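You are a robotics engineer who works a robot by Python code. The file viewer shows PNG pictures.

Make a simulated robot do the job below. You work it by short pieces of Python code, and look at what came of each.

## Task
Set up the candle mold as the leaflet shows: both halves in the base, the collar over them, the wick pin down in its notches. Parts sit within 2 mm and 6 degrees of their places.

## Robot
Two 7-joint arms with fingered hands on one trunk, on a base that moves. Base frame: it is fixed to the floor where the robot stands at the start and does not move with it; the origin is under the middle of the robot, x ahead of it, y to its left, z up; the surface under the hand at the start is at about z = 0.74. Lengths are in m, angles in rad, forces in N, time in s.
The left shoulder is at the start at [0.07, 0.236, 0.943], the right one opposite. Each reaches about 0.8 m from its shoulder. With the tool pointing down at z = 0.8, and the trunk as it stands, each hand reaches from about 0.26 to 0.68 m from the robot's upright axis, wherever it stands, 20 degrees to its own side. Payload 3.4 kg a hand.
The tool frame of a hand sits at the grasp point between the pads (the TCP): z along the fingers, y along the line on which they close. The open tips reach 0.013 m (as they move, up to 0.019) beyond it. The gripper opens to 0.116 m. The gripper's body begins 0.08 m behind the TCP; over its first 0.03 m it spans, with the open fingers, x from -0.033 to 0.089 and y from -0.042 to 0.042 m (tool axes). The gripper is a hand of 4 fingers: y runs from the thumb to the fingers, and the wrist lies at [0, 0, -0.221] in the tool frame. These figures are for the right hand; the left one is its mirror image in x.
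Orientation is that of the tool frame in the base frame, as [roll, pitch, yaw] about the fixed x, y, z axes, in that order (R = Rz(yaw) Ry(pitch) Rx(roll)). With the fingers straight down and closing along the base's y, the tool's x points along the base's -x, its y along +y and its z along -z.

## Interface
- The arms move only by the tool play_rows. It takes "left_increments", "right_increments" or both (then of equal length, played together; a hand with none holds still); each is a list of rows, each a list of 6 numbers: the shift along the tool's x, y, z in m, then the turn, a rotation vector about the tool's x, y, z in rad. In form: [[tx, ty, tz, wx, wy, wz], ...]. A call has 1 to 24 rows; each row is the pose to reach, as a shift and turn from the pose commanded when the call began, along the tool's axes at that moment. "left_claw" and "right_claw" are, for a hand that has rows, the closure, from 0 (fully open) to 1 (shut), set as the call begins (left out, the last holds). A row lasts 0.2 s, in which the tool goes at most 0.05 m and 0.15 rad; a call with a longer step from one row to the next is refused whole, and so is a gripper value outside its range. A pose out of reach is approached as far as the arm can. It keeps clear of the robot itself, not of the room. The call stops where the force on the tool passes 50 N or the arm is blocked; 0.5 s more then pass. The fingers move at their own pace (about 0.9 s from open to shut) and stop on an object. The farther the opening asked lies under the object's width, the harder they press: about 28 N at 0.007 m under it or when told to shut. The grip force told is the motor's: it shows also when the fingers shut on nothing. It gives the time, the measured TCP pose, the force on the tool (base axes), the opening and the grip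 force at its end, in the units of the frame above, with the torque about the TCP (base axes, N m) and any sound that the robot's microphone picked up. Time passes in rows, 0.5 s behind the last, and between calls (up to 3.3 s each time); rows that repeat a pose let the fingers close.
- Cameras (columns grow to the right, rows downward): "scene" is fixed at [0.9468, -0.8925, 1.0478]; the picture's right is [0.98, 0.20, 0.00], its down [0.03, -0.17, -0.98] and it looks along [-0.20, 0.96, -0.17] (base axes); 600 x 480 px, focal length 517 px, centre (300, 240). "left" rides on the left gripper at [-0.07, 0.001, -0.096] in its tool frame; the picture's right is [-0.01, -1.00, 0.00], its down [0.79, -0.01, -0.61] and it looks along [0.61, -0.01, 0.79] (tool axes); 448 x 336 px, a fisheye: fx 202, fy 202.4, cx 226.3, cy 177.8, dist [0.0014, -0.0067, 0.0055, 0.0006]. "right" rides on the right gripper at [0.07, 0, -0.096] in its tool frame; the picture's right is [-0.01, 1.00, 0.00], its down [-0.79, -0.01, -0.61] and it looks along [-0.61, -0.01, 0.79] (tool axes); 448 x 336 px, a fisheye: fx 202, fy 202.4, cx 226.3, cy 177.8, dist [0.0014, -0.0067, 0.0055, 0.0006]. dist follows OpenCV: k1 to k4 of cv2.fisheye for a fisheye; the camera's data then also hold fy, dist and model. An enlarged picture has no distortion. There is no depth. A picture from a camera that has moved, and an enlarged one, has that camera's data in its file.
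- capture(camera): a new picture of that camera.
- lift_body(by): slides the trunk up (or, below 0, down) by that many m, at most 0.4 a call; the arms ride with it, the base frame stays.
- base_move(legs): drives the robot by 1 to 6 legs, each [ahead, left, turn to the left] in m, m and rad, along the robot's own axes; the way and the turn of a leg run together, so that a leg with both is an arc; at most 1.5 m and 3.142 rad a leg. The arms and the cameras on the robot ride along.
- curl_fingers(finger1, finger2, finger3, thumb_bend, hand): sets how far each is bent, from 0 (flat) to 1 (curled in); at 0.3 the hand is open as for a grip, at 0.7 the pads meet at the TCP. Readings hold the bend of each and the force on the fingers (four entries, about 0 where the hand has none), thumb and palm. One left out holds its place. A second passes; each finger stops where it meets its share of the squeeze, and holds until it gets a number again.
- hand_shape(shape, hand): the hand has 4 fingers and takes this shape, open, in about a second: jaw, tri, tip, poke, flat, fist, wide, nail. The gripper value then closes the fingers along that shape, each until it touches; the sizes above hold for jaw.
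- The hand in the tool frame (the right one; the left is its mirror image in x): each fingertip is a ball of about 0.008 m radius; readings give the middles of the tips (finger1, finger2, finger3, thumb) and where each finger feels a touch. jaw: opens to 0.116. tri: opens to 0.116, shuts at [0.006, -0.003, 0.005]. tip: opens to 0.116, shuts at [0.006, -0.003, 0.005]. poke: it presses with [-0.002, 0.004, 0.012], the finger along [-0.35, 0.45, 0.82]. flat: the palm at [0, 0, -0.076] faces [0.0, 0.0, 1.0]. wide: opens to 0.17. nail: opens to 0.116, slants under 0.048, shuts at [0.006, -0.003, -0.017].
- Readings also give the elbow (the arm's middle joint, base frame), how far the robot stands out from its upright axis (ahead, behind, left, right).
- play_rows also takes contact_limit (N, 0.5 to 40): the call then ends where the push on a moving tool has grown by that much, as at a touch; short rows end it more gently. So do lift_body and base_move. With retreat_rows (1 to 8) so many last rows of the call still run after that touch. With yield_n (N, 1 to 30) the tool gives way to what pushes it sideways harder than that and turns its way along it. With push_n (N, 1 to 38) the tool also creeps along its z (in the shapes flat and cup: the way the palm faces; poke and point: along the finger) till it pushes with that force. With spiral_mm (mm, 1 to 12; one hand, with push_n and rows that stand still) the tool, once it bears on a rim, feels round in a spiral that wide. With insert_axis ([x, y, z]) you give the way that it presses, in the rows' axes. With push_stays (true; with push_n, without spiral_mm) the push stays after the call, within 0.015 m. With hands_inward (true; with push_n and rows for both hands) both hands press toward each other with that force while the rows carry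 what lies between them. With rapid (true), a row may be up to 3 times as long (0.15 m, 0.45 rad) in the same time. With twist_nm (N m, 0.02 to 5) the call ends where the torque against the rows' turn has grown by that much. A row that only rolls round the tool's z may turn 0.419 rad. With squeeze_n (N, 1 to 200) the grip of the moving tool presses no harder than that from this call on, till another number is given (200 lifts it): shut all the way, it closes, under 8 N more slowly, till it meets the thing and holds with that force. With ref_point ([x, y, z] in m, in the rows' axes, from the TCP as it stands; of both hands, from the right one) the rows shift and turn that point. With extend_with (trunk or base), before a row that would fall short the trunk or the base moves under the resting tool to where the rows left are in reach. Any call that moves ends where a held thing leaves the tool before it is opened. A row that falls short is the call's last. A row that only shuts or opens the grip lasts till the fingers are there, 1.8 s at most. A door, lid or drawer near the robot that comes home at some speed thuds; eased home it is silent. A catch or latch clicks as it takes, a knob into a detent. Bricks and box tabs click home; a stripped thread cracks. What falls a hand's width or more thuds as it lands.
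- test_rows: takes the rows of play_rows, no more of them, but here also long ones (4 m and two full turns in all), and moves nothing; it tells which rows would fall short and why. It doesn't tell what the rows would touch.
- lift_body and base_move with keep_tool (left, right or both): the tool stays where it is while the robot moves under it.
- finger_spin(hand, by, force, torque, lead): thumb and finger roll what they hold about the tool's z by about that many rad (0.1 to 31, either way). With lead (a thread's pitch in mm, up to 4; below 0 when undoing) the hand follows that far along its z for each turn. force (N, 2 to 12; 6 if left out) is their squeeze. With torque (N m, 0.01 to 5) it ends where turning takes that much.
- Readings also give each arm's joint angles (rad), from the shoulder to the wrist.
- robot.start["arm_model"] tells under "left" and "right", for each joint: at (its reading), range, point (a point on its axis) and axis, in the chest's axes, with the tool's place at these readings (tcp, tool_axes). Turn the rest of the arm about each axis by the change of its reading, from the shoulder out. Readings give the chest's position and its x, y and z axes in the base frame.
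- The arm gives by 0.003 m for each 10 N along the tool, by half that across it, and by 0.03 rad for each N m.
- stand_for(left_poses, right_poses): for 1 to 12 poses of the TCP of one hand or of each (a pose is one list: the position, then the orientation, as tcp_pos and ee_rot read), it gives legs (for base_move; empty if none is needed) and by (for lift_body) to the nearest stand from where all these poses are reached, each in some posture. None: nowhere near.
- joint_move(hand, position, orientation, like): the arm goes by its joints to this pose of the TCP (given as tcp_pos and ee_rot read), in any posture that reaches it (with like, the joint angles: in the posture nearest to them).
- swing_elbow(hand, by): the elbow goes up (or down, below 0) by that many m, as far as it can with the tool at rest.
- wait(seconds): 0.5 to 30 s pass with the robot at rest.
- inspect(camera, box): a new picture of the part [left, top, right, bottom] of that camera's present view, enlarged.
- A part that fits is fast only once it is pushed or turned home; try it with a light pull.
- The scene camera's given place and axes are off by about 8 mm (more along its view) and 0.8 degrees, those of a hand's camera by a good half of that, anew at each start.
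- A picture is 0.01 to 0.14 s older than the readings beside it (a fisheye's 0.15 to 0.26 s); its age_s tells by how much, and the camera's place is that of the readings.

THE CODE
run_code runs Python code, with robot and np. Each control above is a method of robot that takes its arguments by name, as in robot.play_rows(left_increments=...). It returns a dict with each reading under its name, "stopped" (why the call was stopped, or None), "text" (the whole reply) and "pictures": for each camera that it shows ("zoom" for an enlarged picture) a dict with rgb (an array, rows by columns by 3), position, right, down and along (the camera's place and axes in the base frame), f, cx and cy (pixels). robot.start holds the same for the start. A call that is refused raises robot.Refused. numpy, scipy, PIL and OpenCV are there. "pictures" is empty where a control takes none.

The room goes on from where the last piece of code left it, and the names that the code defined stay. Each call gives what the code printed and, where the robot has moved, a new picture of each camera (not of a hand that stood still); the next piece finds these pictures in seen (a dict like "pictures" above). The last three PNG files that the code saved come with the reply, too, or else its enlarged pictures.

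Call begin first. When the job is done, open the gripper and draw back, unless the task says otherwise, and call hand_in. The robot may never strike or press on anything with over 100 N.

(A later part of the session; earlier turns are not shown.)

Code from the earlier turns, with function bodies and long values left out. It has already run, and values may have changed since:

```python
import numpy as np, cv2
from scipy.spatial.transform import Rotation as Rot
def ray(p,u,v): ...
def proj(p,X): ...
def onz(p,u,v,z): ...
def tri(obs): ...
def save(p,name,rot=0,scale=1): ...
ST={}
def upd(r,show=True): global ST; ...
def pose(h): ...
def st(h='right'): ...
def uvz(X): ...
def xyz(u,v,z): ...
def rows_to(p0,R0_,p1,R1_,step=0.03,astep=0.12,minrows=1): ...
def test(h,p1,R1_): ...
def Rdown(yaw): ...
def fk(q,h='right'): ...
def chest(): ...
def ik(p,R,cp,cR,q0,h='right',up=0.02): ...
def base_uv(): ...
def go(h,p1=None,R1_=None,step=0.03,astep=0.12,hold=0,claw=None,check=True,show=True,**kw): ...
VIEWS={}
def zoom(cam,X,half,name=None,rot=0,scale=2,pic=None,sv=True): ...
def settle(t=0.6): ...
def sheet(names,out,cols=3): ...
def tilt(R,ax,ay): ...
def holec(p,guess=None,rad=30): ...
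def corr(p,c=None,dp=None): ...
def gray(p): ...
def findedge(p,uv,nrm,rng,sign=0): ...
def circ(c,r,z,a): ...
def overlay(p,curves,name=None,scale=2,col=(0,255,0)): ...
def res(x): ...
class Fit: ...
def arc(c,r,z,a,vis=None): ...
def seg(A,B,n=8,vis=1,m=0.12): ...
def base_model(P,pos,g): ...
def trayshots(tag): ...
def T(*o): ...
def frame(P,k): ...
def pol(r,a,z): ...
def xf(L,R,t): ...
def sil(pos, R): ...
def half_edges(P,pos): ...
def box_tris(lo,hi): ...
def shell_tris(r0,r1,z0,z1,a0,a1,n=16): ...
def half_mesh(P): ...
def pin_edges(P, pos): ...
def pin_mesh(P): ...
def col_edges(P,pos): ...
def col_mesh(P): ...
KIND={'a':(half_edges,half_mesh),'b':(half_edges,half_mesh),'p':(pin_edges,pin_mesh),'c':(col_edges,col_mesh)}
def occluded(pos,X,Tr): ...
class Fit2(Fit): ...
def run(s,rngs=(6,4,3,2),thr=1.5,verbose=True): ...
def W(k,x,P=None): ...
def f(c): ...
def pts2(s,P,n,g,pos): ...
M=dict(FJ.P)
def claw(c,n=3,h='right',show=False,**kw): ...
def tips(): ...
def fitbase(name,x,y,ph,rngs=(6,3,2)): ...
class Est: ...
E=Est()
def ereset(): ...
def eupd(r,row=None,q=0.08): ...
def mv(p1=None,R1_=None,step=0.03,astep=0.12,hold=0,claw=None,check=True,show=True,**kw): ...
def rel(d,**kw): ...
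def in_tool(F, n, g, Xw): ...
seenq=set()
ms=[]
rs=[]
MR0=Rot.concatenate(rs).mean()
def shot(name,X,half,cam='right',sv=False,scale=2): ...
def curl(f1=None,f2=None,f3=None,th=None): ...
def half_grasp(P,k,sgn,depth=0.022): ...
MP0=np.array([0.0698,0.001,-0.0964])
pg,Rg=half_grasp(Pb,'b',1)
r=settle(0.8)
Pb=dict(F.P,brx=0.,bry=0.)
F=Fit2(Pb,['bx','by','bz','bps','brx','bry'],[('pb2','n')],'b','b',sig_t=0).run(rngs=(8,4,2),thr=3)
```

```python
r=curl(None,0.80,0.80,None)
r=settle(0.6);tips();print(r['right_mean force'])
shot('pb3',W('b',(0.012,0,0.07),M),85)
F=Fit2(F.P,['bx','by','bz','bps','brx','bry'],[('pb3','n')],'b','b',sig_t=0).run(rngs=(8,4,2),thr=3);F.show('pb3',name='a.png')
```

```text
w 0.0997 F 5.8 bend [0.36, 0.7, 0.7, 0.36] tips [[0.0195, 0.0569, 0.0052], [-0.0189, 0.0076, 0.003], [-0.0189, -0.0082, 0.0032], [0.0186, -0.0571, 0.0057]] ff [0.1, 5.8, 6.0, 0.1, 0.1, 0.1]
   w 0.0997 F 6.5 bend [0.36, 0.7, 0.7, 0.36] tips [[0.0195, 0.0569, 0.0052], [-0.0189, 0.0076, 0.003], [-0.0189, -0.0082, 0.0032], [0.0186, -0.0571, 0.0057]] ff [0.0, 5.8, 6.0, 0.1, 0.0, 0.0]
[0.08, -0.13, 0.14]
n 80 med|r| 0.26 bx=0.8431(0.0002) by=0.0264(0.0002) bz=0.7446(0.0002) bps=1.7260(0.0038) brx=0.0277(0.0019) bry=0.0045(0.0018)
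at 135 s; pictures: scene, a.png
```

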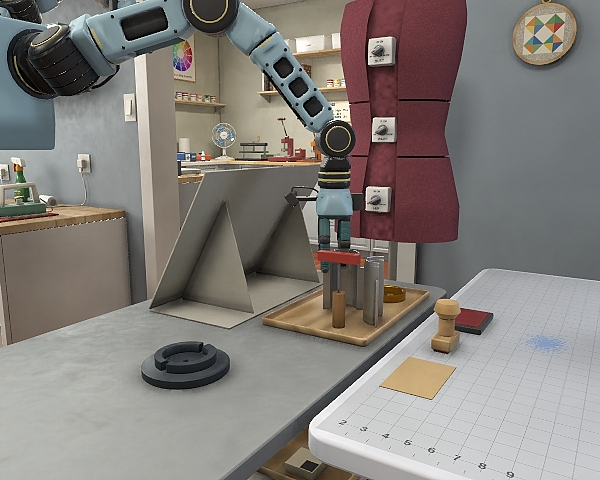

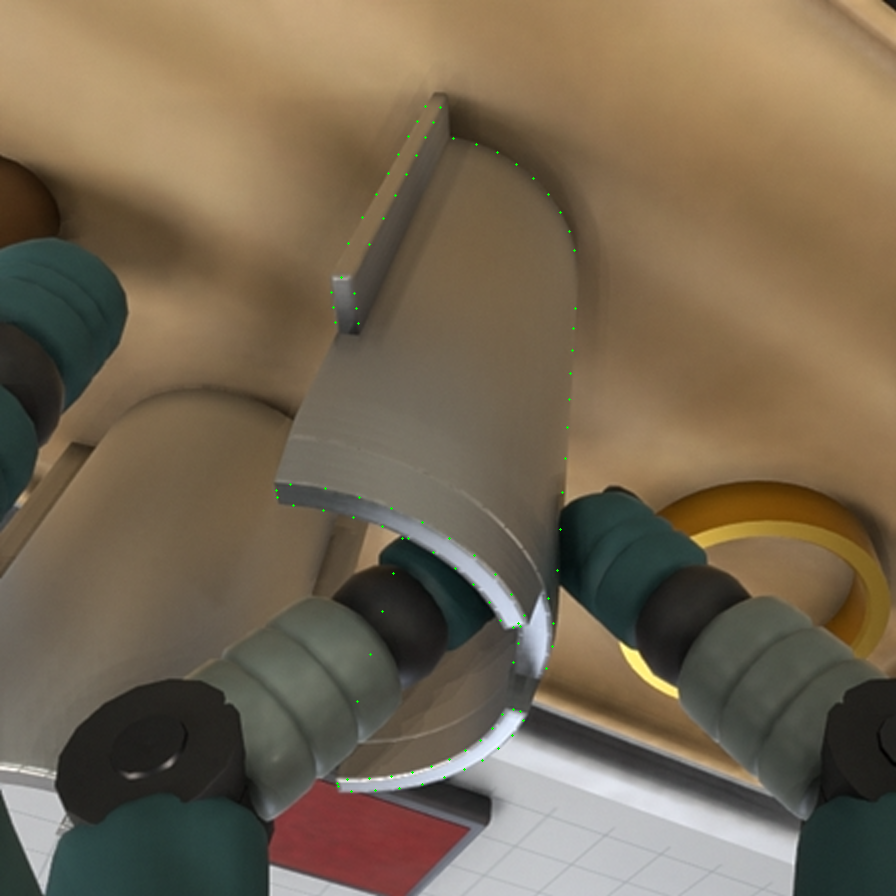

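```python
r=upd(robot.play_rows(right_increments=[[0]*6],squeeze_n=45),False);tips()
r=curl(None,0.80,0.80,None)
r=settle(0.6);tips();print(r['right_mean force'])
shot('pb3',W('b',(0.012,0,0.07),M),85)
F=Fit2(F.P,['bx','by','bz','bps','brx','bry'],[('pb3','n')],'b','b',sig_t=0).run(rngs=(8,4,2),thr=3);F.show('pb3',name='a.png')
```

```text
w 0.0997 F 5.8 bend [0.36, 0.7, 0.7, 0.36] tips [[0.0195, 0.0569, 0.0052], [-0.0189, 0.0076, 0.003], [-0.0189, -0.0082, 0.0032], [0.0186, -0.0571, 0.0057]] ff [0.0, 5.8, 6.0, 0.1, 0.0, 0.1]
   w 0.0997 F 8.9 bend [0.36, 0.71, 0.71, 0.36] tips [[0.0195, 0.0569, 0.0052], [-0.0189, 0.0076, 0.003], [-0.0189, -0.0082, 0.0032], [0.0186, -0.0571, 0.0057]] ff [0.0, 8.4, 8.7, 0.0, 0.1, 0.0]
   w 0.0997 F 8.5 bend [0.36, 0.71, 0.71, 0.36] tips [[0.0195, 0.0569, 0.0052], [-0.0189, 0.0076, 0.003], [-0.0189, -0.0082, 0.0032], [0.0186, -0.0571, 0.0057]] ff [0.0, 8.4, 8.6, 0.1, 0.1, 0.1]
[0.24, 0.03, -0.21]
n 77 med|r| 0.25 bx=0.8429(0.0002) by=0.0269(0.0002) bz=0.7446(0.0002) bps=1.7171(0.0037) brx=0.0353(0.0020) bry=0.0054(0.0018)
at 137 s; pictures: scene, a.png
```

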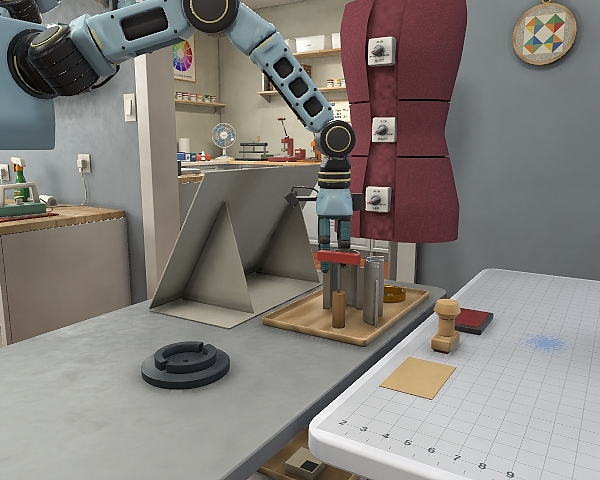

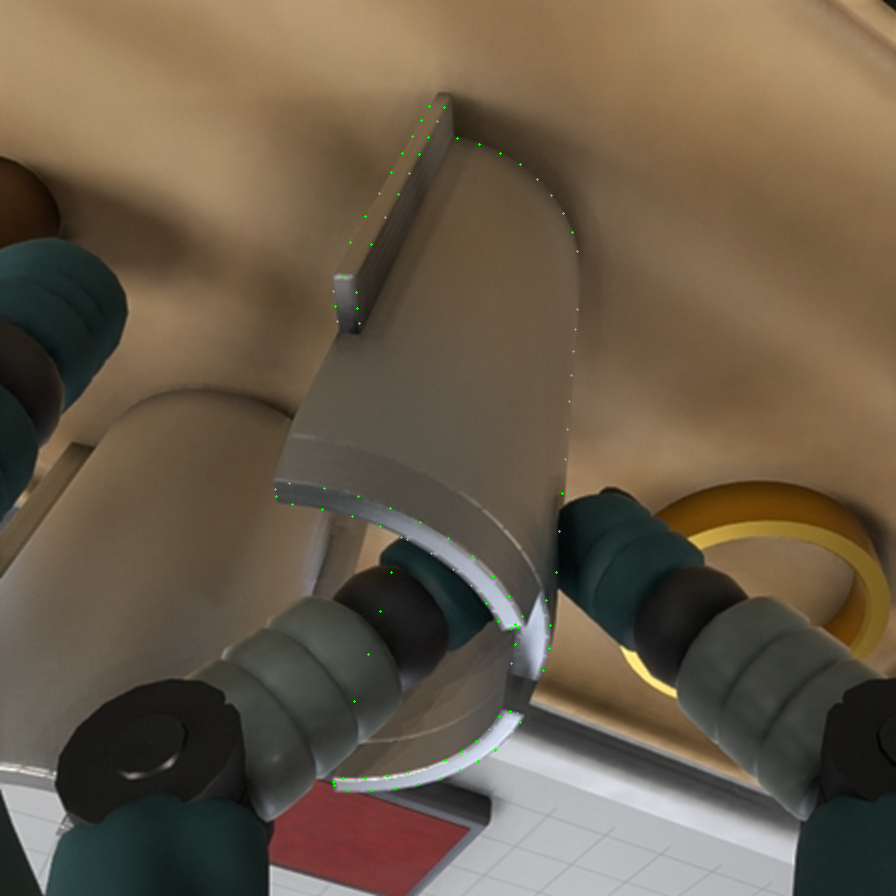

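```python
r=rel([0,0,0.008],step=0.002,hold=4,check=False);tips()
def held(F,k,n):
    p,R=VIEWS[n]['E'];Rk,t=frame(F.P,k)
    return R.inv().apply(t-p),R.inv()*Rot.from_matrix(Rk)
def setpart(P,k,t,R):
    z=R.apply([0,0,1]);ax=np.cross([0,0,1],z);s=np.linalg.norm(ax);w=ax/max(s,1e-12)*np.arcsin(s)
    ps=(Rot.from_rotvec(w).inv()*R).as_rotvec()[2]
    P=dict(P);P.update({k+'x':t[0],k+'y':t[1],k+'z':t[2],k+'rx':w[0],k+'ry':w[1],k+'ps':ps});return P
def now(P,k,G): return setpart(P,k,E.p+E.R.apply(G[0]),E.R*G[1])
def gprint(G): print('in tool mm',(G[0]*1000).round(1),'axis deg',np.degrees(G[1].apply([0,0,1])[:2]).round(2),'yaw',np.degrees(np.arctan2(*G[1].apply([1,0,0])[1::-1])).round(2))
def fitheld(k,G,name,half=85,rngs=(8,4,2),cen=(0.012,0,0.07),out='a.png'):
    P=now(M,k,G);shot(name,W(k,cen,P),half)
    F=Fit2(P,[k+x for x in('x','y','z','ps','rx','ry')],[(name,'n')],k,k,sig_t=0).run(rngs=rngs,thr=3)
    if out:F.show(name,name=out)
    G=held(F,k,name);gprint(G);return G
G=held(F,'b','pb3');gprint(G)
G=fitheld('b',G,'pb4')
```

```text
t 138.8 stop: None | est [0.8204 0.0476 0.8453] read-target mm [-1.   0.6  1.1] deg [ 0.14 -0.24  0.3 ] F [-0.18, -0.03, -1.29] w 0.0997 9.2 []
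   w 0.0997 F 9.2 bend [0.36, 0.71, 0.7, 0.36] tips [[0.0195, 0.0569, 0.0052], [-0.0189, 0.0073, 0.0018], [-0.0189, -0.0082, 0.0032], [0.0186, -0.0571, 0.0057]] ff [0.0, 8.6, 8.8, 0.0, 0.1, 0.0]
in tool mm [-17.7 -24.5  92.4] axis deg [ 0.14 -2.1 ] yaw 93.16
n 74 med|r| 0.25 bx=0.8414(0.0002) by=0.0303(0.0002) bz=0.7522(0.0002) bps=1.7048(0.0044) brx=0.0711(0.0019) bry=0.0151(0.0018)
in tool mm [-17.  -21.1  93.2] axis deg [-0.07 -4.19] yaw 93.96
at 139 s; pictures: scene, right, a.png
```

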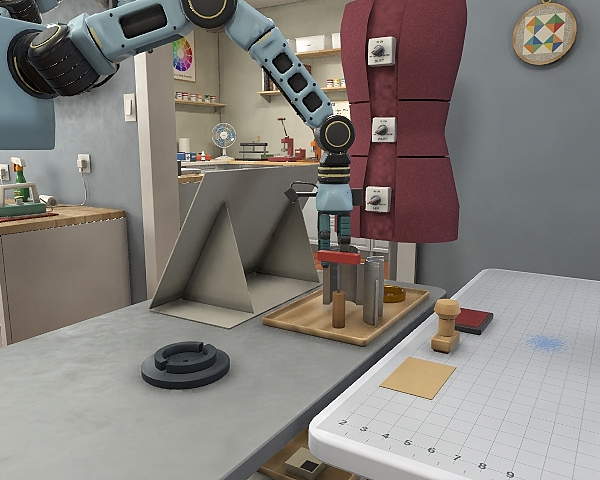

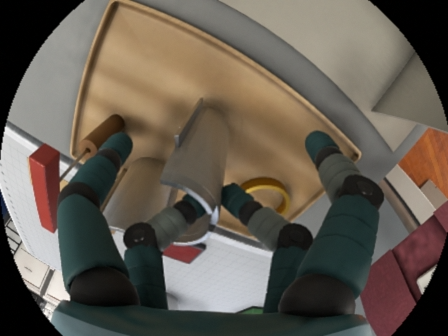

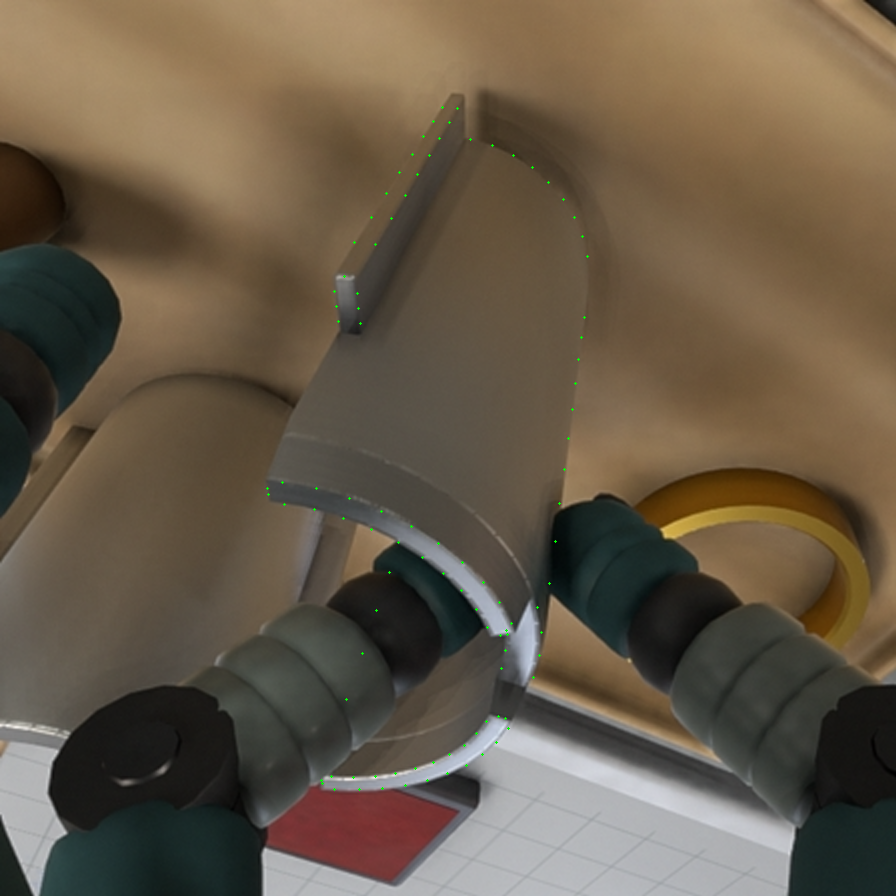

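```python
for i in range(2):
    r=settle(3);tips();G=fitheld('b',G,'pb4')
```

```text
w 0.0997 F 9.0 bend [0.36, 0.71, 0.7, 0.36] tips [[0.0195, 0.0569, 0.0052], [-0.0189, 0.0073, 0.0018], [-0.0189, -0.0082, 0.0032], [0.0186, -0.0571, 0.0057]] ff [0.0, 8.5, 8.7, 0.0, 0.0, 0.1]
n 77 med|r| 0.25 bx=0.8413(0.0002) by=0.0303(0.0002) bz=0.7522(0.0002) bps=1.7054(0.0044) brx=0.0714(0.0020) bry=0.0148(0.0018)
in tool mm [-17.  -21.1  93.2] axis deg [-0.05 -4.2 ] yaw 93.93
   w 0.0997 F 8.1 bend [0.36, 0.71, 0.7, 0.36] tips [[0.0195, 0.0569, 0.0052], [-0.0189, 0.0073, 0.0018], [-0.0189, -0.0082, 0.0032], [0.0186, -0.0571, 0.0057]] ff [0.0, 8.6, 8.8, 0.0, 0.1, 0.0]
n 78 med|r| 0.27 bx=0.8414(0.0002) by=0.0303(0.0002) bz=0.7522(0.0002) bps=1.7056(0.0042) brx=0.0717(0.0019) bry=0.0147(0.0018)
in tool mm [-17.  -21.1  93.2] axis deg [-0.04 -4.21] yaw 93.92
at 145 s; pictures: scene, a.png
```

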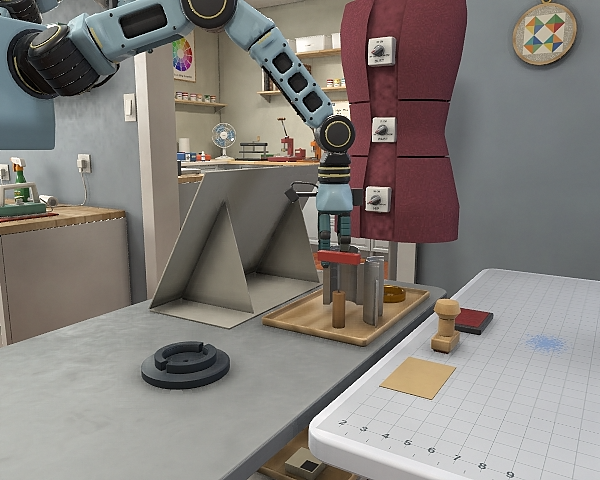

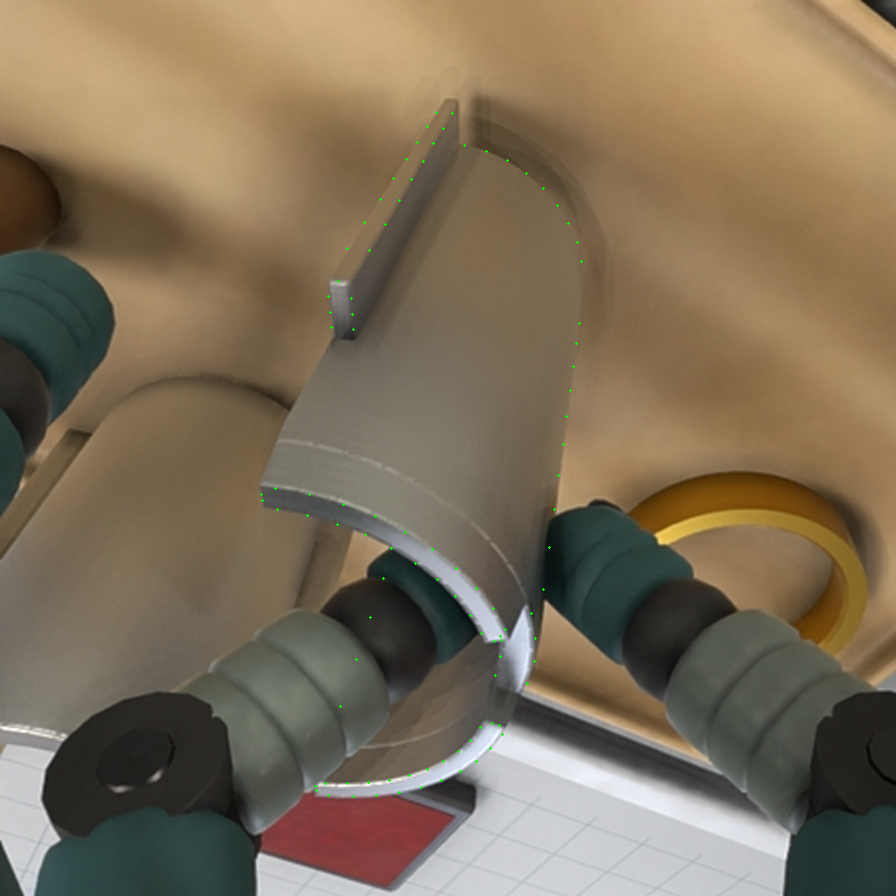

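```python
def tool_for(G,t,ps):
    Rk=Rot.from_euler('z',ps);R=Rk*G[1].inv();return np.array(t)-R.apply(G[0]),R
rel([0,0,0.02],step=0.005,check=False)
rel([0,0,0.125],step=0.015);tips()
psA=M['phB']+np.pi/2
p,R=tool_for(G,xyz(0.77,0.10,0.895),psA-0.4);mv(p,R,step=0.018,astep=0.06)
p,R=tool_for(G,[M['xB'],M['yB'],0.86],psA);mv(p,R,step=0.015,astep=0.06)
p,R=tool_for(G,[M['xB'],M['yB'],0.785],psA);mv(p,R,step=0.012,astep=0.06,hold=3);tips();st()
G=fitheld('b',G,'pb5')
shot('s1',[M['xB'],M['yB'],0.80],50,'scene',sv=True,scale=1.5);
```

```text
t 146.2 stop: None | est [0.8204 0.0477 0.8655] read-target mm [0.1 0.3 0.5] deg [ 0.1  -0.17  0.21] F [0.2, 0.7, -0.1] w 0.0997 8.8 []
t 148.6 stop: None | est [0.82   0.0476 0.9899] read-target mm [-1.  -0.3 -1.6] deg [-0.05 -0.15  0.15] F [0.4, -0.3, -1.0] w 0.0997 8.7 []
   w 0.0997 F 8.7 bend [0.36, 0.71, 0.7, 0.36] tips [[0.0195, 0.0569, 0.0052], [-0.0185, 0.0077, 0.0012], [-0.0189, -0.0082, 0.0032], [0.0186, -0.0571, 0.0057]] ff [0.0, 8.5, 8.8, 0.1, 0.0, 0.0]
t 152.1 stop: None | est [ 0.7241 -0.1733  0.9874] read-target mm [1.5 0.8 2.2] deg [ 0.2   0.14 -0.09] F [0.0, 1.5, -1.1] w 0.0997 8.8 []
Traceback (most recent call last):
  File "code47", line 7, in <module>
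    p,R=tool_for(G,[M['xB'],M['yB'],0.86],psA);mv(p,R,step=0.015,astep=0.06)
                                               ~~^^^^^^^^^^^^^^^^^^^^^^^^^^^
  File "code38", line 21, in mv
    if 'every row is in reach' not in t: raise Exception('not played: '+t)
                                         ^^^^^^^^^^^^^^^^^^^^^^^^^^^^^^^^^
Exception: not played: right hand would fall short: row 1, 2, 3 (row 1: joint 2 at its end (1 is at the shoulder); short by 0.046 m and 0.122 rad; another posture of the arm reaches the last pose; with extend_with the robot looks for a place from which the rows are in reach)
right fingertips at the last pose, as now bent (base frame): [[0.569, -0.282, 0.941], [0.627, -0.258, 0.948], [0.641, -0.262, 0.948], [0.679, -0.311, 0.949]]
at 152 s; pictures: scene, right
```

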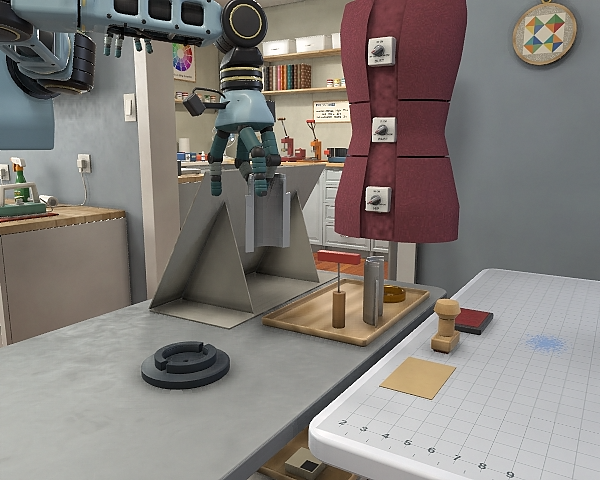

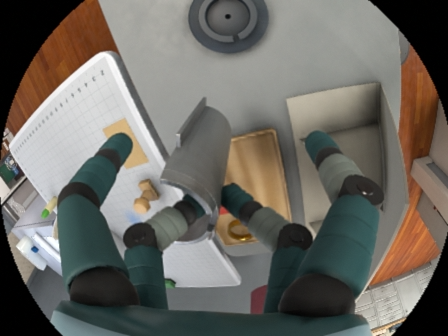

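```python
st();print(uvz(np.array(ST['right_elbow'])))
q0=np.array(ST['right_joint angles'])
for rv,ru,cz in [(0.005,0.117,1.19),(0.005,0.117,1.27),(-0.12,0.117,1.19),(-0.15,0.10,1.19),(-0.2,0.10,1.19)]:
    cp=xyz(ru,rv,cz);cR=Rot.from_euler('z',1.207).as_matrix();print(rv,ru,cz)
    for z in (0.753,0.87):
        p,R=tool_for(G,[M['xB'],M['yB'],z],psA)
        q,e,pts=ik(p,R,cp,cR,q0,up=0.0);print('   ',z,q.round(2),round(e,4),uvz(pts[3]).round(2))
```

```text
tcp_pos [0.7249, -0.1729, 0.9886];  ee_rot [-3.072, 0.002, -2.241];  ft_force [0.0, 1.5, -1.1];  torque [-0.01, 0.05, -0.02];  grip_width 0.0997;  grip_force 8.8;  finger forces [0.1, 8.4, 8.6, 0.0, 0.0, 0.0];  joint angles [1.417, 2.566, -1.499, 1.969, -1.524, 1.485, 1.286];  elbow [0.4442, -0.3159, 1.2292]; base [0.1117, -0.0365, 1.207] chest [0.1149, -0.039, 1.1913]
[ 0.527  -0.1392  1.2292]
0.005 0.117 1.19
    0.753 [ 0.81  2.56 -2.13  2.01 -1.16  0.42  0.5 ] 0.0 [ 0.52 -0.1   1.33]
    0.87 [-0.29  2.56 -1.92  2.11  0.85  0.68 -1.11] 0.0001 [0.53 0.12 1.4 ]
0.005 0.117 1.27
    0.753 [ 1.29  2.56 -2.34  1.85 -1.65  0.57  0.74] 0.0 [ 0.52 -0.14  1.31]
    0.87 [ 0.51  2.56 -2.04  2.06 -0.59  0.34  0.06] 0.0001 [ 0.53 -0.05  1.45]
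-0.12 0.117 1.19
    0.753 [ 1.43  2.56 -1.98  2.09 -1.79  1.05  1.05] 0.0 [ 0.53 -0.27  1.21]
    0.87 [ 1.31  2.56 -1.57  2.09 -1.51  1.39  1.01] 0.0168 [ 0.53 -0.26  1.24]
-0.15 0.1 1.19
    0.753 [ 1.49  2.45 -1.97  2.01 -1.78  1.11  1.08] 0.0 [ 0.53 -0.28  1.19]
    0.87 [ 1.39  2.56 -1.57  2.1  -1.55  1.38  1.02] 0.0013 [ 0.51 -0.29  1.23]
-0.2 0.1 1.19
    0.753 [ 1.46  2.28 -1.94  1.97 -1.76  1.1   1.21] 0.0 [ 0.56 -0.29  1.2 ]
    0.87 [ 1.42  2.4  -1.55  2.06 -1.58  1.41  1.15] 0.0 [ 0.54 -0.31  1.22]
at 152 s; pictures: none, as the robot has not moved
```

```python
for rv,ru,cz in [(-0.04,0.01,1.19)]:
    cp=xyz(ru,rv,cz);cR=Rot.from_euler('z',1.207).as_matrix();print(rv,ru,cz)
    for z in (0.753,0.87):
        p,R=tool_for(G,[M['xB'],M['yB'],z],psA)
        q,e,pts=ik(p,R,cp,cR,q0,up=0.0);print('   ',z,q.round(2),round(e,4),uvz(pts[3]).round(2))
r=upd(robot.base_move(legs=[[-0.045,0.107,0]],keep_tool='right'));ereset();st();tips();print(base_uv())
p,R=tool_for(G,[M['xB'],M['yB'],0.86],psA);mv(p,R,step=0.015,astep=0.06)
p,R=tool_for(G,[M['xB'],M['yB'],0.785],psA);mv(p,R,step=0.012,astep=0.06,hold=3);tips();st()
G=fitheld('b',G,'pb5')
shot('s1',[M['xB'],M['yB'],0.80],50,'scene',sv=True,scale=1.5);
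```

```text
-0.04 0.01 1.19
    0.753 [ 1.62  2.54 -1.95  1.58 -1.66  1.16  0.55] 0.0 [ 0.42 -0.18  1.17]
    0.87 [ 0.83  2.56 -1.72  1.68 -0.96  0.94  0.37] 0.0001 [ 0.42 -0.13  1.33]
t 155.4 stopped: None
  tcp_pos [0.7253, -0.1745, 0.9886];  ee_rot [-3.072, 0.0, -2.241];  ft_force [-0.1, 1.1, -1.4];  torque [-0.03, 0.04, 0.03];  grip_width 0.0997;  grip_force 8.9;  finger forces [0.0, 8.6, 8.8, 0.0, 0.0, 0.1];  joint angles [1.388, 2.173, -1.473, 1.401, -1.522, 1.501, 1.11];  elbow [0.4253, -0.2668, 1.2173]; base [-0.0008, -0.0457, 1.207] chest [0.0009, -0.0434, 1.1915]
   w 0.0997 F 8.9 bend [0.36, 0.71, 0.7, 0.36] tips [[0.0195, 0.0569, 0.0052], [-0.0185, 0.0077, 0.0012], [-0.0189, -0.0082, 0.0032], [0.0186, -0.0571, 0.0057]] ff [0.0, 8.6, 8.8, 0.0, 0.0, 0.1]
(array([ 0.0154, -0.0431]), 1.5670000000000002)
t 158.0 stop: None | est [ 0.6287 -0.278   0.9509] read-target mm [ 1.  -0.3 -0.9] deg [ 0.13 -0.03  0.08] F [-0.6, 0.0, -1.4] w 0.0997 8.4 []
t 160.1 stop: None | est [ 0.6286 -0.2768  0.8761] read-target mm [ 1.1  2.2 -0.7] deg [ 0.13 -0.03  0.08] F [-0.34, -0.44, -1.55] w 0.0997 8.2 []
   w 0.0997 F 8.2 bend [0.36, 0.71, 0.7, 0.36] tips [[0.0195, 0.0569, 0.0052], [-0.0185, 0.0077, 0.0012], [-0.0189, -0.0082, 0.0032], [0.0186, -0.0571, 0.0057]] ff [0.0, 8.5, 8.7, 0.1, 0.1, 0.0]
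  tcp_pos [0.6292, -0.2756, 0.8757];  ee_rot [-3.068, 0.003, -1.838];  ft_force [0.4, 0.0, -1.2];  torque [-0.01, 0.05, 0.01];  grip_width 0.0997;  grip_force 8.2;  finger forces [0.0, 8.5, 8.7, 0.1, 0.1, 0.0];  joint angles [0.935, 2.41, -1.925, 1.653, -1.047, 0.745, 0.426];  elbow [0.3782, -0.2793, 1.2944]; base [-0.0007, -0.0457, 1.207] chest [0.0011, -0.0432, 1.1928]
n 58 med|r| 0.23 bx=0.6545(0.0003) by=-0.2705(0.0004) bz=0.7853(0.0002) bps=2.8064(0.0060) brx=-0.0024(0.0032) bry=0.0501(0.0021)
in tool mm [-12.8 -16.6  92.3] axis deg [-0.99 -6.93] yaw 93.9
at 160 s; pictures: scene, right, left, a.png, s1.png
```

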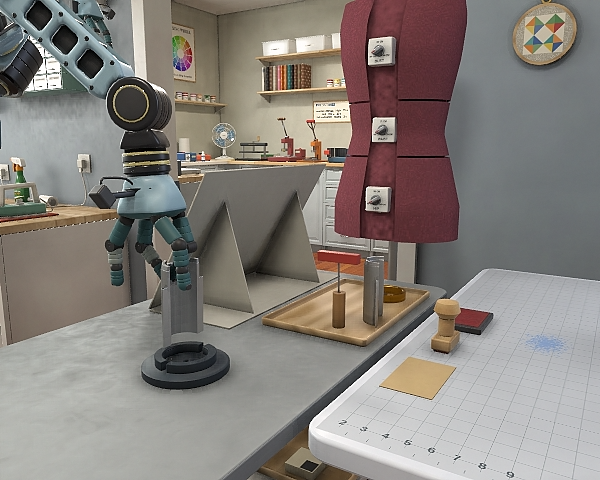

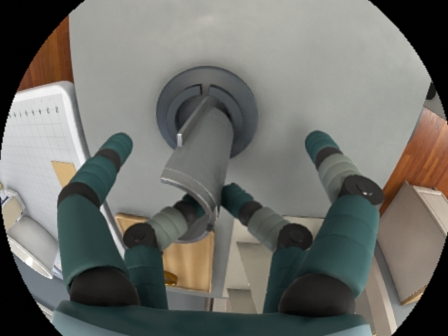

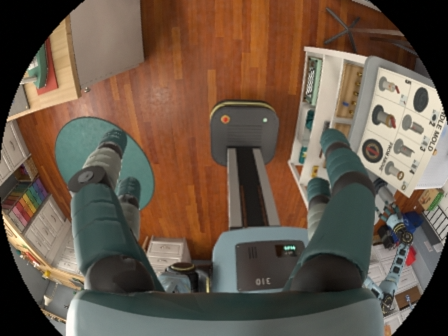

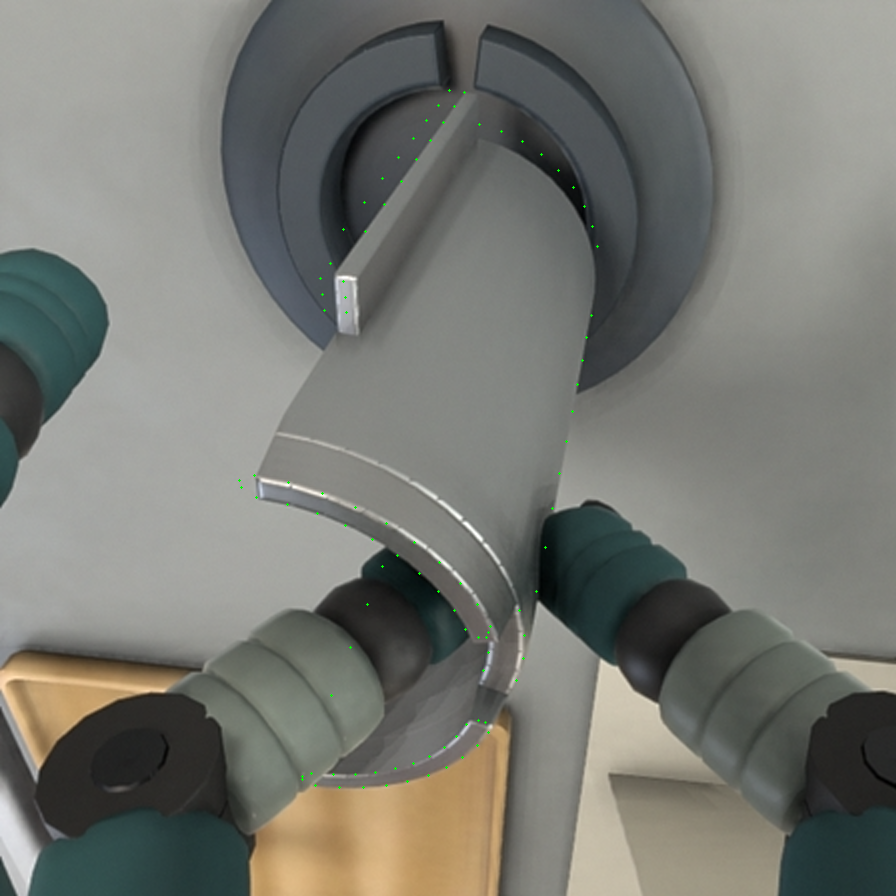

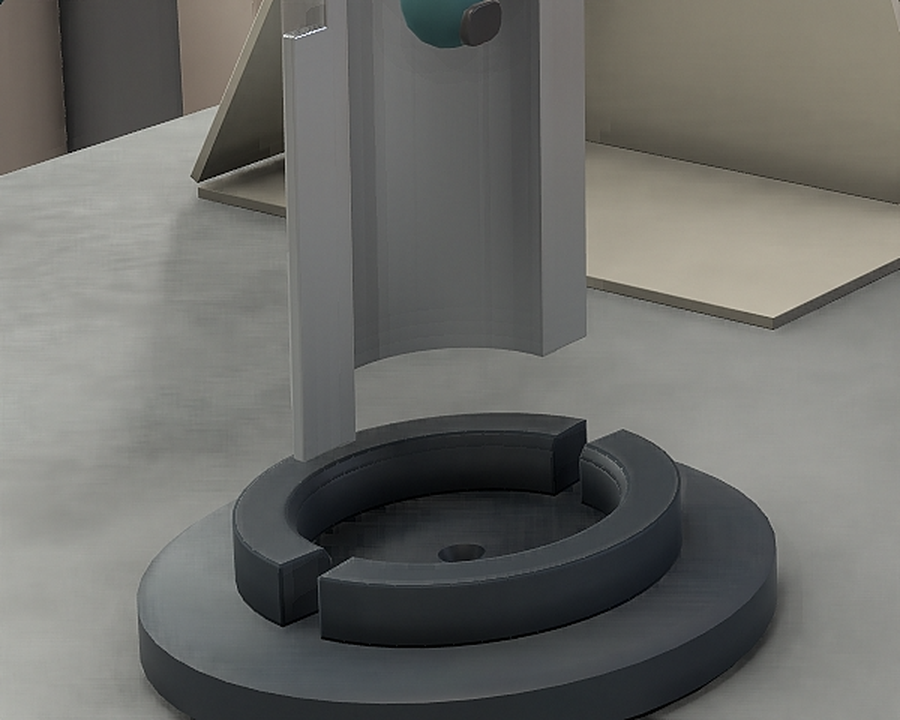

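```python
M.update(x=M['xB'],y=M['yB'],ph=M['phB'])
def ring_mesh(P):
    e=0.0005;return np.concatenate([shell_tris(P['Rt']+e,P['Ro']-e,0,P['z2']-P['z1']-e,a+P['al']+.01,a+np.pi-P['al']-.01,14) for a in(0,np.pi)])
KIND['r']=(None,ring_mesh)
def withring(P): return dict(P,rx=P['x'],ry=P['y'],rz=P['z1'],rps=P['ph'])
def capsules():
    # rough finger bodies from the tips
    C=[]
    for tp in ST['right_fingertips']:
        tp=np.array(tp);s=np.sign(tp[1]);b=np.array([tp[0],s*0.027,-0.078]);d=tp-b;L=np.linalg.norm(d);n=np.array([0,d[2],-d[1]])/L*s
        k=b+d*0.45+n*np.sqrt(max(0.046**2-(L/2)**2,0))
        C+=[(tp,k,0.0095),(k,b,0.012)]
    return C
def fingermask(n,X):
    v=VIEWS[n]
    if 'caps' not in v: return 1
    p,R=v['E'];o=corr(v)['position'];ok=np.ones(len(X),bool)
    for a,b,r in v['caps']:
        for t in np.linspace(0,1,9):
            c=p+R.apply(a+(b-a)*t);D=X-o;L=np.linalg.norm(D,axis=1);D=D/L[:,None];s=D@(c-o)
            ok&=~((np.linalg.norm((c-o)-D*s[:,None],axis=1)<r)&(s<L+0.003))
    return ok
def gmag(v):
    if '_m' not in v:
        g=gray(v);m=np.sqrt((cv2.Sobel(g,cv2.CV_32F,1,0)**2).mean(2)+(cv2.Sobel(g,cv2.CV_32F,0,1)**2).mean(2))/8
        v['_gx']=cv2.Sobel(g,cv2.CV_32F,1,0)/8;v['_gy']=cv2.Sobel(g,cv2.CV_32F,0,1)/8;v['_m']=m
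    return v
def score(F,P,k,idx):
    tot=0
    for n,g in F.views:
        p=F.cam(n,g);R,t=frame(P,k);Xl,Tl=idx[n];X=Xl@R.T+t;uv=proj(p,X);tt=proj(p,X+Tl@R.T*1e-4)-uv;tt/=np.linalg.norm(tt,axis=1)[:,None]+1e-12
        v=gmag(VIEWS[n]);H,W_=v['_m'].shape;ok=(uv[:,0]>3)&(uv[:,0]<W_-4)&(uv[:,1]>3)&(uv[:,1]<H-4);uv=uv[ok];tt=tt[ok];best=0
        for d in(-2,-1,0,1,2):
            q=np.round(uv+d*np.c_[-tt[:,1],tt[:,0]]).astype(int)
            gg=np.abs(v['_gx'][q[:,1],q[:,0]]*-tt[:,1:2]+v['_gy'][q[:,1],q[:,0]]*tt[:,0:1]).mean(1)
            best=np.maximum(best,np.minimum(gg,6)*(1-0.1*abs(d)))
        tot+=np.sum(best)
    return tot
def search(F,k,pivot,sr=0.025,stt=0.001,N=1500,seed=0):
    P=F.P;R0,t0=frame(P,k);idx={};old=F.parts;F.parts=k
    for n,g in F.views:
        X,T_,v=F.pts(P,n,g,F.cam(n,g)['position']);idx[n]=((X[v>0]-t0)@R0,T_[v>0]@R0)
    F.parts=old;rg=np.random.default_rng(seed);pv=R0@np.array(pivot)+t0
    def mk(x):
        dR=Rot.from_rotvec(x[3:]);return setpart(P,k,pv+dR.apply(t0-pv)+x[:3],dR*Rot.from_matrix(R0))
    mu=np.zeros(6);sd=np.r_[[stt]*3,[sr]*3];best=(score(F,P,k,idx),mu);s0=best[0]
    for it in range(5):
        xs=mu+rg.normal(size=(N//5,6))*sd;sc=np.array([score(F,mk(x),k,idx) for x in xs]);o=np.argsort(-sc)[:15]
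        if sc[o[0]]>best[0]: best=(sc[o[0]],xs[o[0]])
        mu=(xs[o].mean(0)+best[1])/2;sd=xs[o].std(0)*0.9+sd*0.1
    print('search',round(s0),'->',round(best[0]));F.P=mk(best[1])
CNT=[0]
def measure(k,G,others='',pivot=(0.027,0,0.088),cen=(0.005,0,0.05),half=85,sr=0.02,zs=0.81,hs=58,show=True,low=True):
    CNT[0]+=1;c=str(CNT[0]);P=withring(now(M,k,G));names=[]
    shot('mh'+c,W(k,cen,P),half);names.append(('mh'+c,'h'))
    if low: shot('ml'+c,[M['x'],M['y'],0.765],52);names.append(('ml'+c,'h'))
    shot('ms'+c,[M['x'],M['y'],zs],hs,'scene');names.append(('ms'+c,'s'))
    for n,g in names: VIEWS[n]['caps']=capsules()
    F=Fit2(P,[],names,'B'+others,'r'+k+others,extra=fingermask);F.sigf={'h':1.5,'s':0.7}
    F.run(rngs=(5,2.5),thr=2,verbose=False)
    F.parts='B'+others+k
    if sr: search(F,k,pivot,sr)
    F.free=[k+x for x in('x','y','z','ps','rx','ry')]
    if k=='c': F.free.remove('cps')
    F.run(rngs=(4,2.5,2),thr=2)
    # in-tool pose by the fitted camera; the tool estimate follows the fit
    n='mh'+c;pf=F.cam(n,'h');p0=corr(VIEWS[n]);dR=Rot.from_matrix(np.c_[pf['right'],pf['down'],pf['along']]@np.c_[p0['right'],p0['down'],p0['along']].T)
    ep=pf['position']+dR.apply(E.p-p0['position']);eR=dR*E.R
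    print('tool est moved mm',((ep-E.p)*1000).round(1),'deg',np.degrees(dR.as_rotvec()).round(2),'scene dp',(F.dp['s']*1000).round(1))
    E.p,E.R=ep,eR;E.v=0.05
    Rk,t=frame(F.P,k);G=(eR.inv().apply(t-ep),eR.inv()*Rot.from_matrix(Rk));gprint(G)
    ex=np.array([np.cos(M['ph']),np.sin(M['ph']),0]);ey=np.array([-ex[1],ex[0],0]);d=t-[M['x'],M['y'],M['z1']];ax=Rk[:,2]
    print('vs base: along slot %.2f, across(+ to robot) %.2f, up %.2f mm; lean along %.2f across %.2f deg; turn %.2f deg'%(d@ex*1e3,d@ey*1e3,d[2]*1e3,np.degrees(ax@ex),np.degrees(ax@ey),np.degrees((F.P.get(k+'ps',0)-M['ph']+np.pi/4)%(np.pi/2)-np.pi/4)))
    if show:
        sheet([F.show(n) for n,g in names[:-1]],'a.png',len(names)-1);F.show('ms'+c,name='b.png')
    return G,F
G0=(np.array([-0.017,-0.0195,0.093]),G[1])
G,F=measure('b',G0)
```

```text
search 577 -> 1097
n 469 med|r| 0.26 bx=0.6567(0.0001) by=-0.2650(0.0001) bz=0.7832(0.0001) bps=2.7780(0.0023) brx=0.0156(0.0018) bry=0.0400(0.0016)
tool est moved mm [ 0.3  1.6 -0.3] deg [ 0.4  -0.12  0.  ] scene dp [ 0.1  0.  -0.1 -0.1 -0.2  0.1]
in tool mm [-16.4 -17.2  94.3] axis deg [-0.26 -6.66] yaw 95.54
vs base: along slot 2.63, across(+ to robot) 3.87, up 30.05 mm; lean along -0.09 across -2.46 deg; turn -1.54 deg
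at 160 s; pictures: a.png, b.png
```

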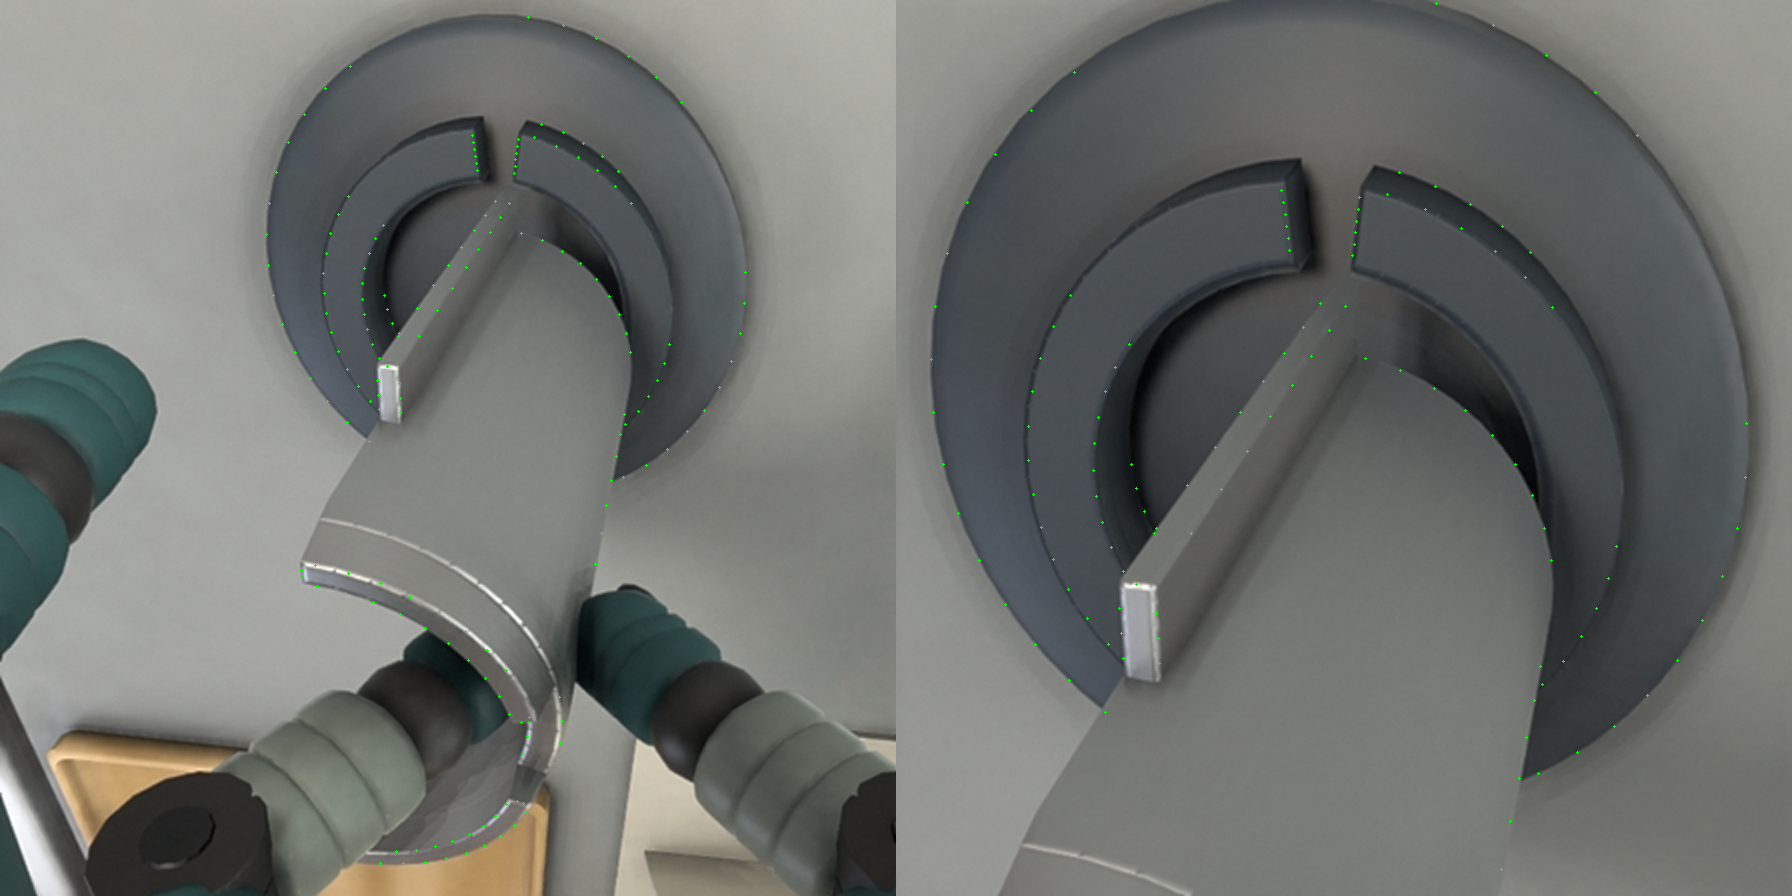

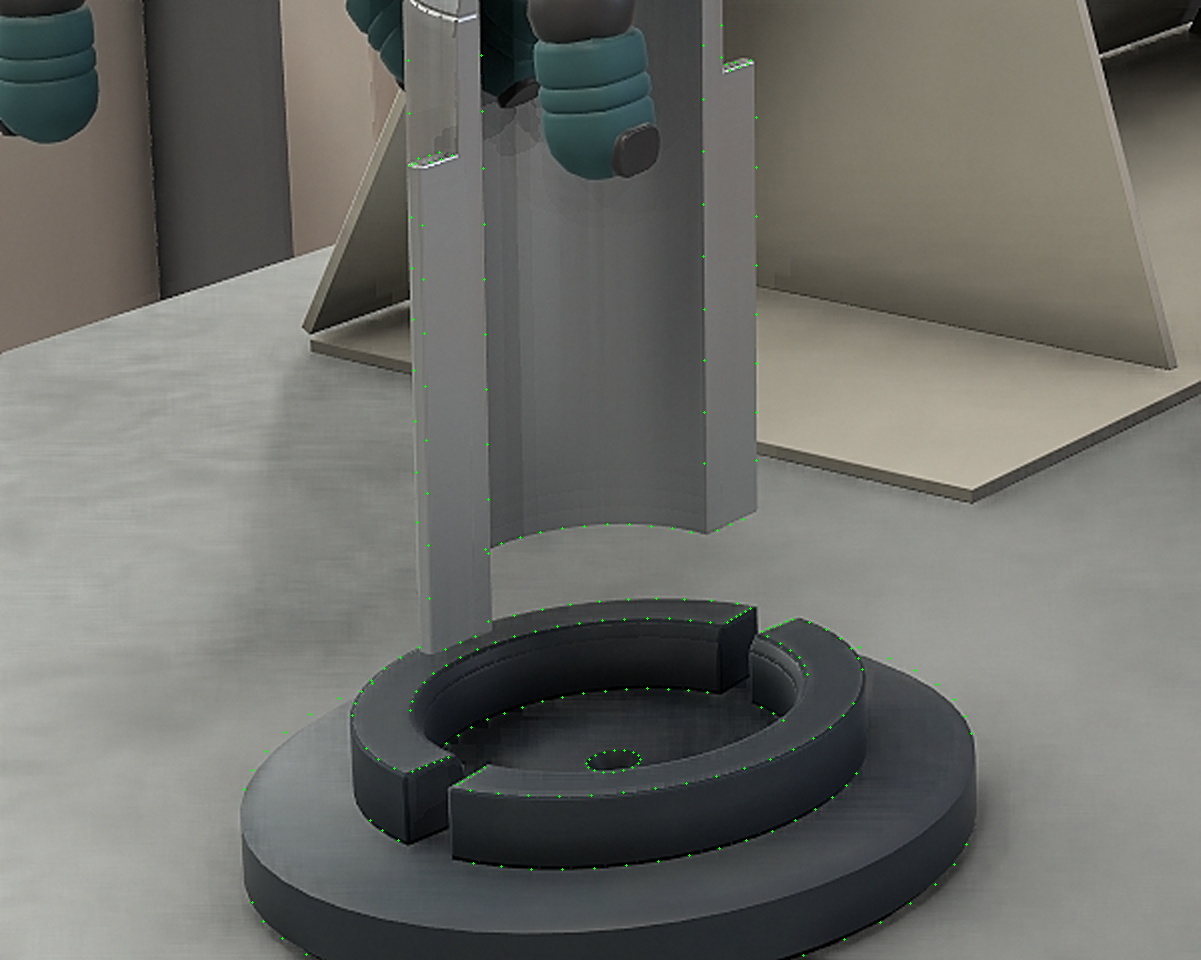

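```python
def bp(al=0,ac=0,up=0):
    ex=np.array([np.cos(M['ph']),np.sin(M['ph']),0]);ey=np.array([-ex[1],ex[0],0])
    return np.array([M['x'],M['y'],M['z1']])+(ex*al+ey*ac+np.array([0,0,up]))/1000
p,R=tool_for(G,bp(0,-1,18),psA);mv(p,R,step=0.002,astep=0.008,hold=3);tips()
G,F=measure('b',G,sr=0.012)
```

```text
t 162.2 stop: None | est [ 0.6291 -0.279   0.8627] read-target mm [-0.5 -1.9  0. ] deg [-0.49  0.05  0.26] F [0.05, 0.24, -1.71] w 0.0997 8.9 []
   w 0.0997 F 8.9 bend [0.36, 0.71, 0.7, 0.36] tips [[0.0195, 0.0569, 0.0052], [-0.0185, 0.0077, 0.0012], [-0.0189, -0.0082, 0.0032], [0.0186, -0.0571, 0.0057]] ff [0.0, 8.6, 8.7, 0.0, 0.0, 0.0]
search 1016 -> 1333
n 475 med|r| 0.26 bx=0.6587(0.0001) by=-0.2700(0.0001) bz=0.7712(0.0001) bps=2.8011(0.0026) brx=0.0026(0.0018) bry=0.0086(0.0015)
tool est moved mm [-0.9 -0.8  0.4] deg [-0.05  0.19 -0.04] scene dp [-0.1  0.1  0.2  0.1 -0.3 -0.8]
in tool mm [-16.7 -16.7  94.4] axis deg [-0.07 -7.01] yaw 95.75
vs base: along slot -1.39, across(+ to robot) 0.34, up 18.07 mm; lean along 0.02 across -0.51 deg; turn -0.21 deg
at 162 s; pictures: scene, right, a.png, b.png
```

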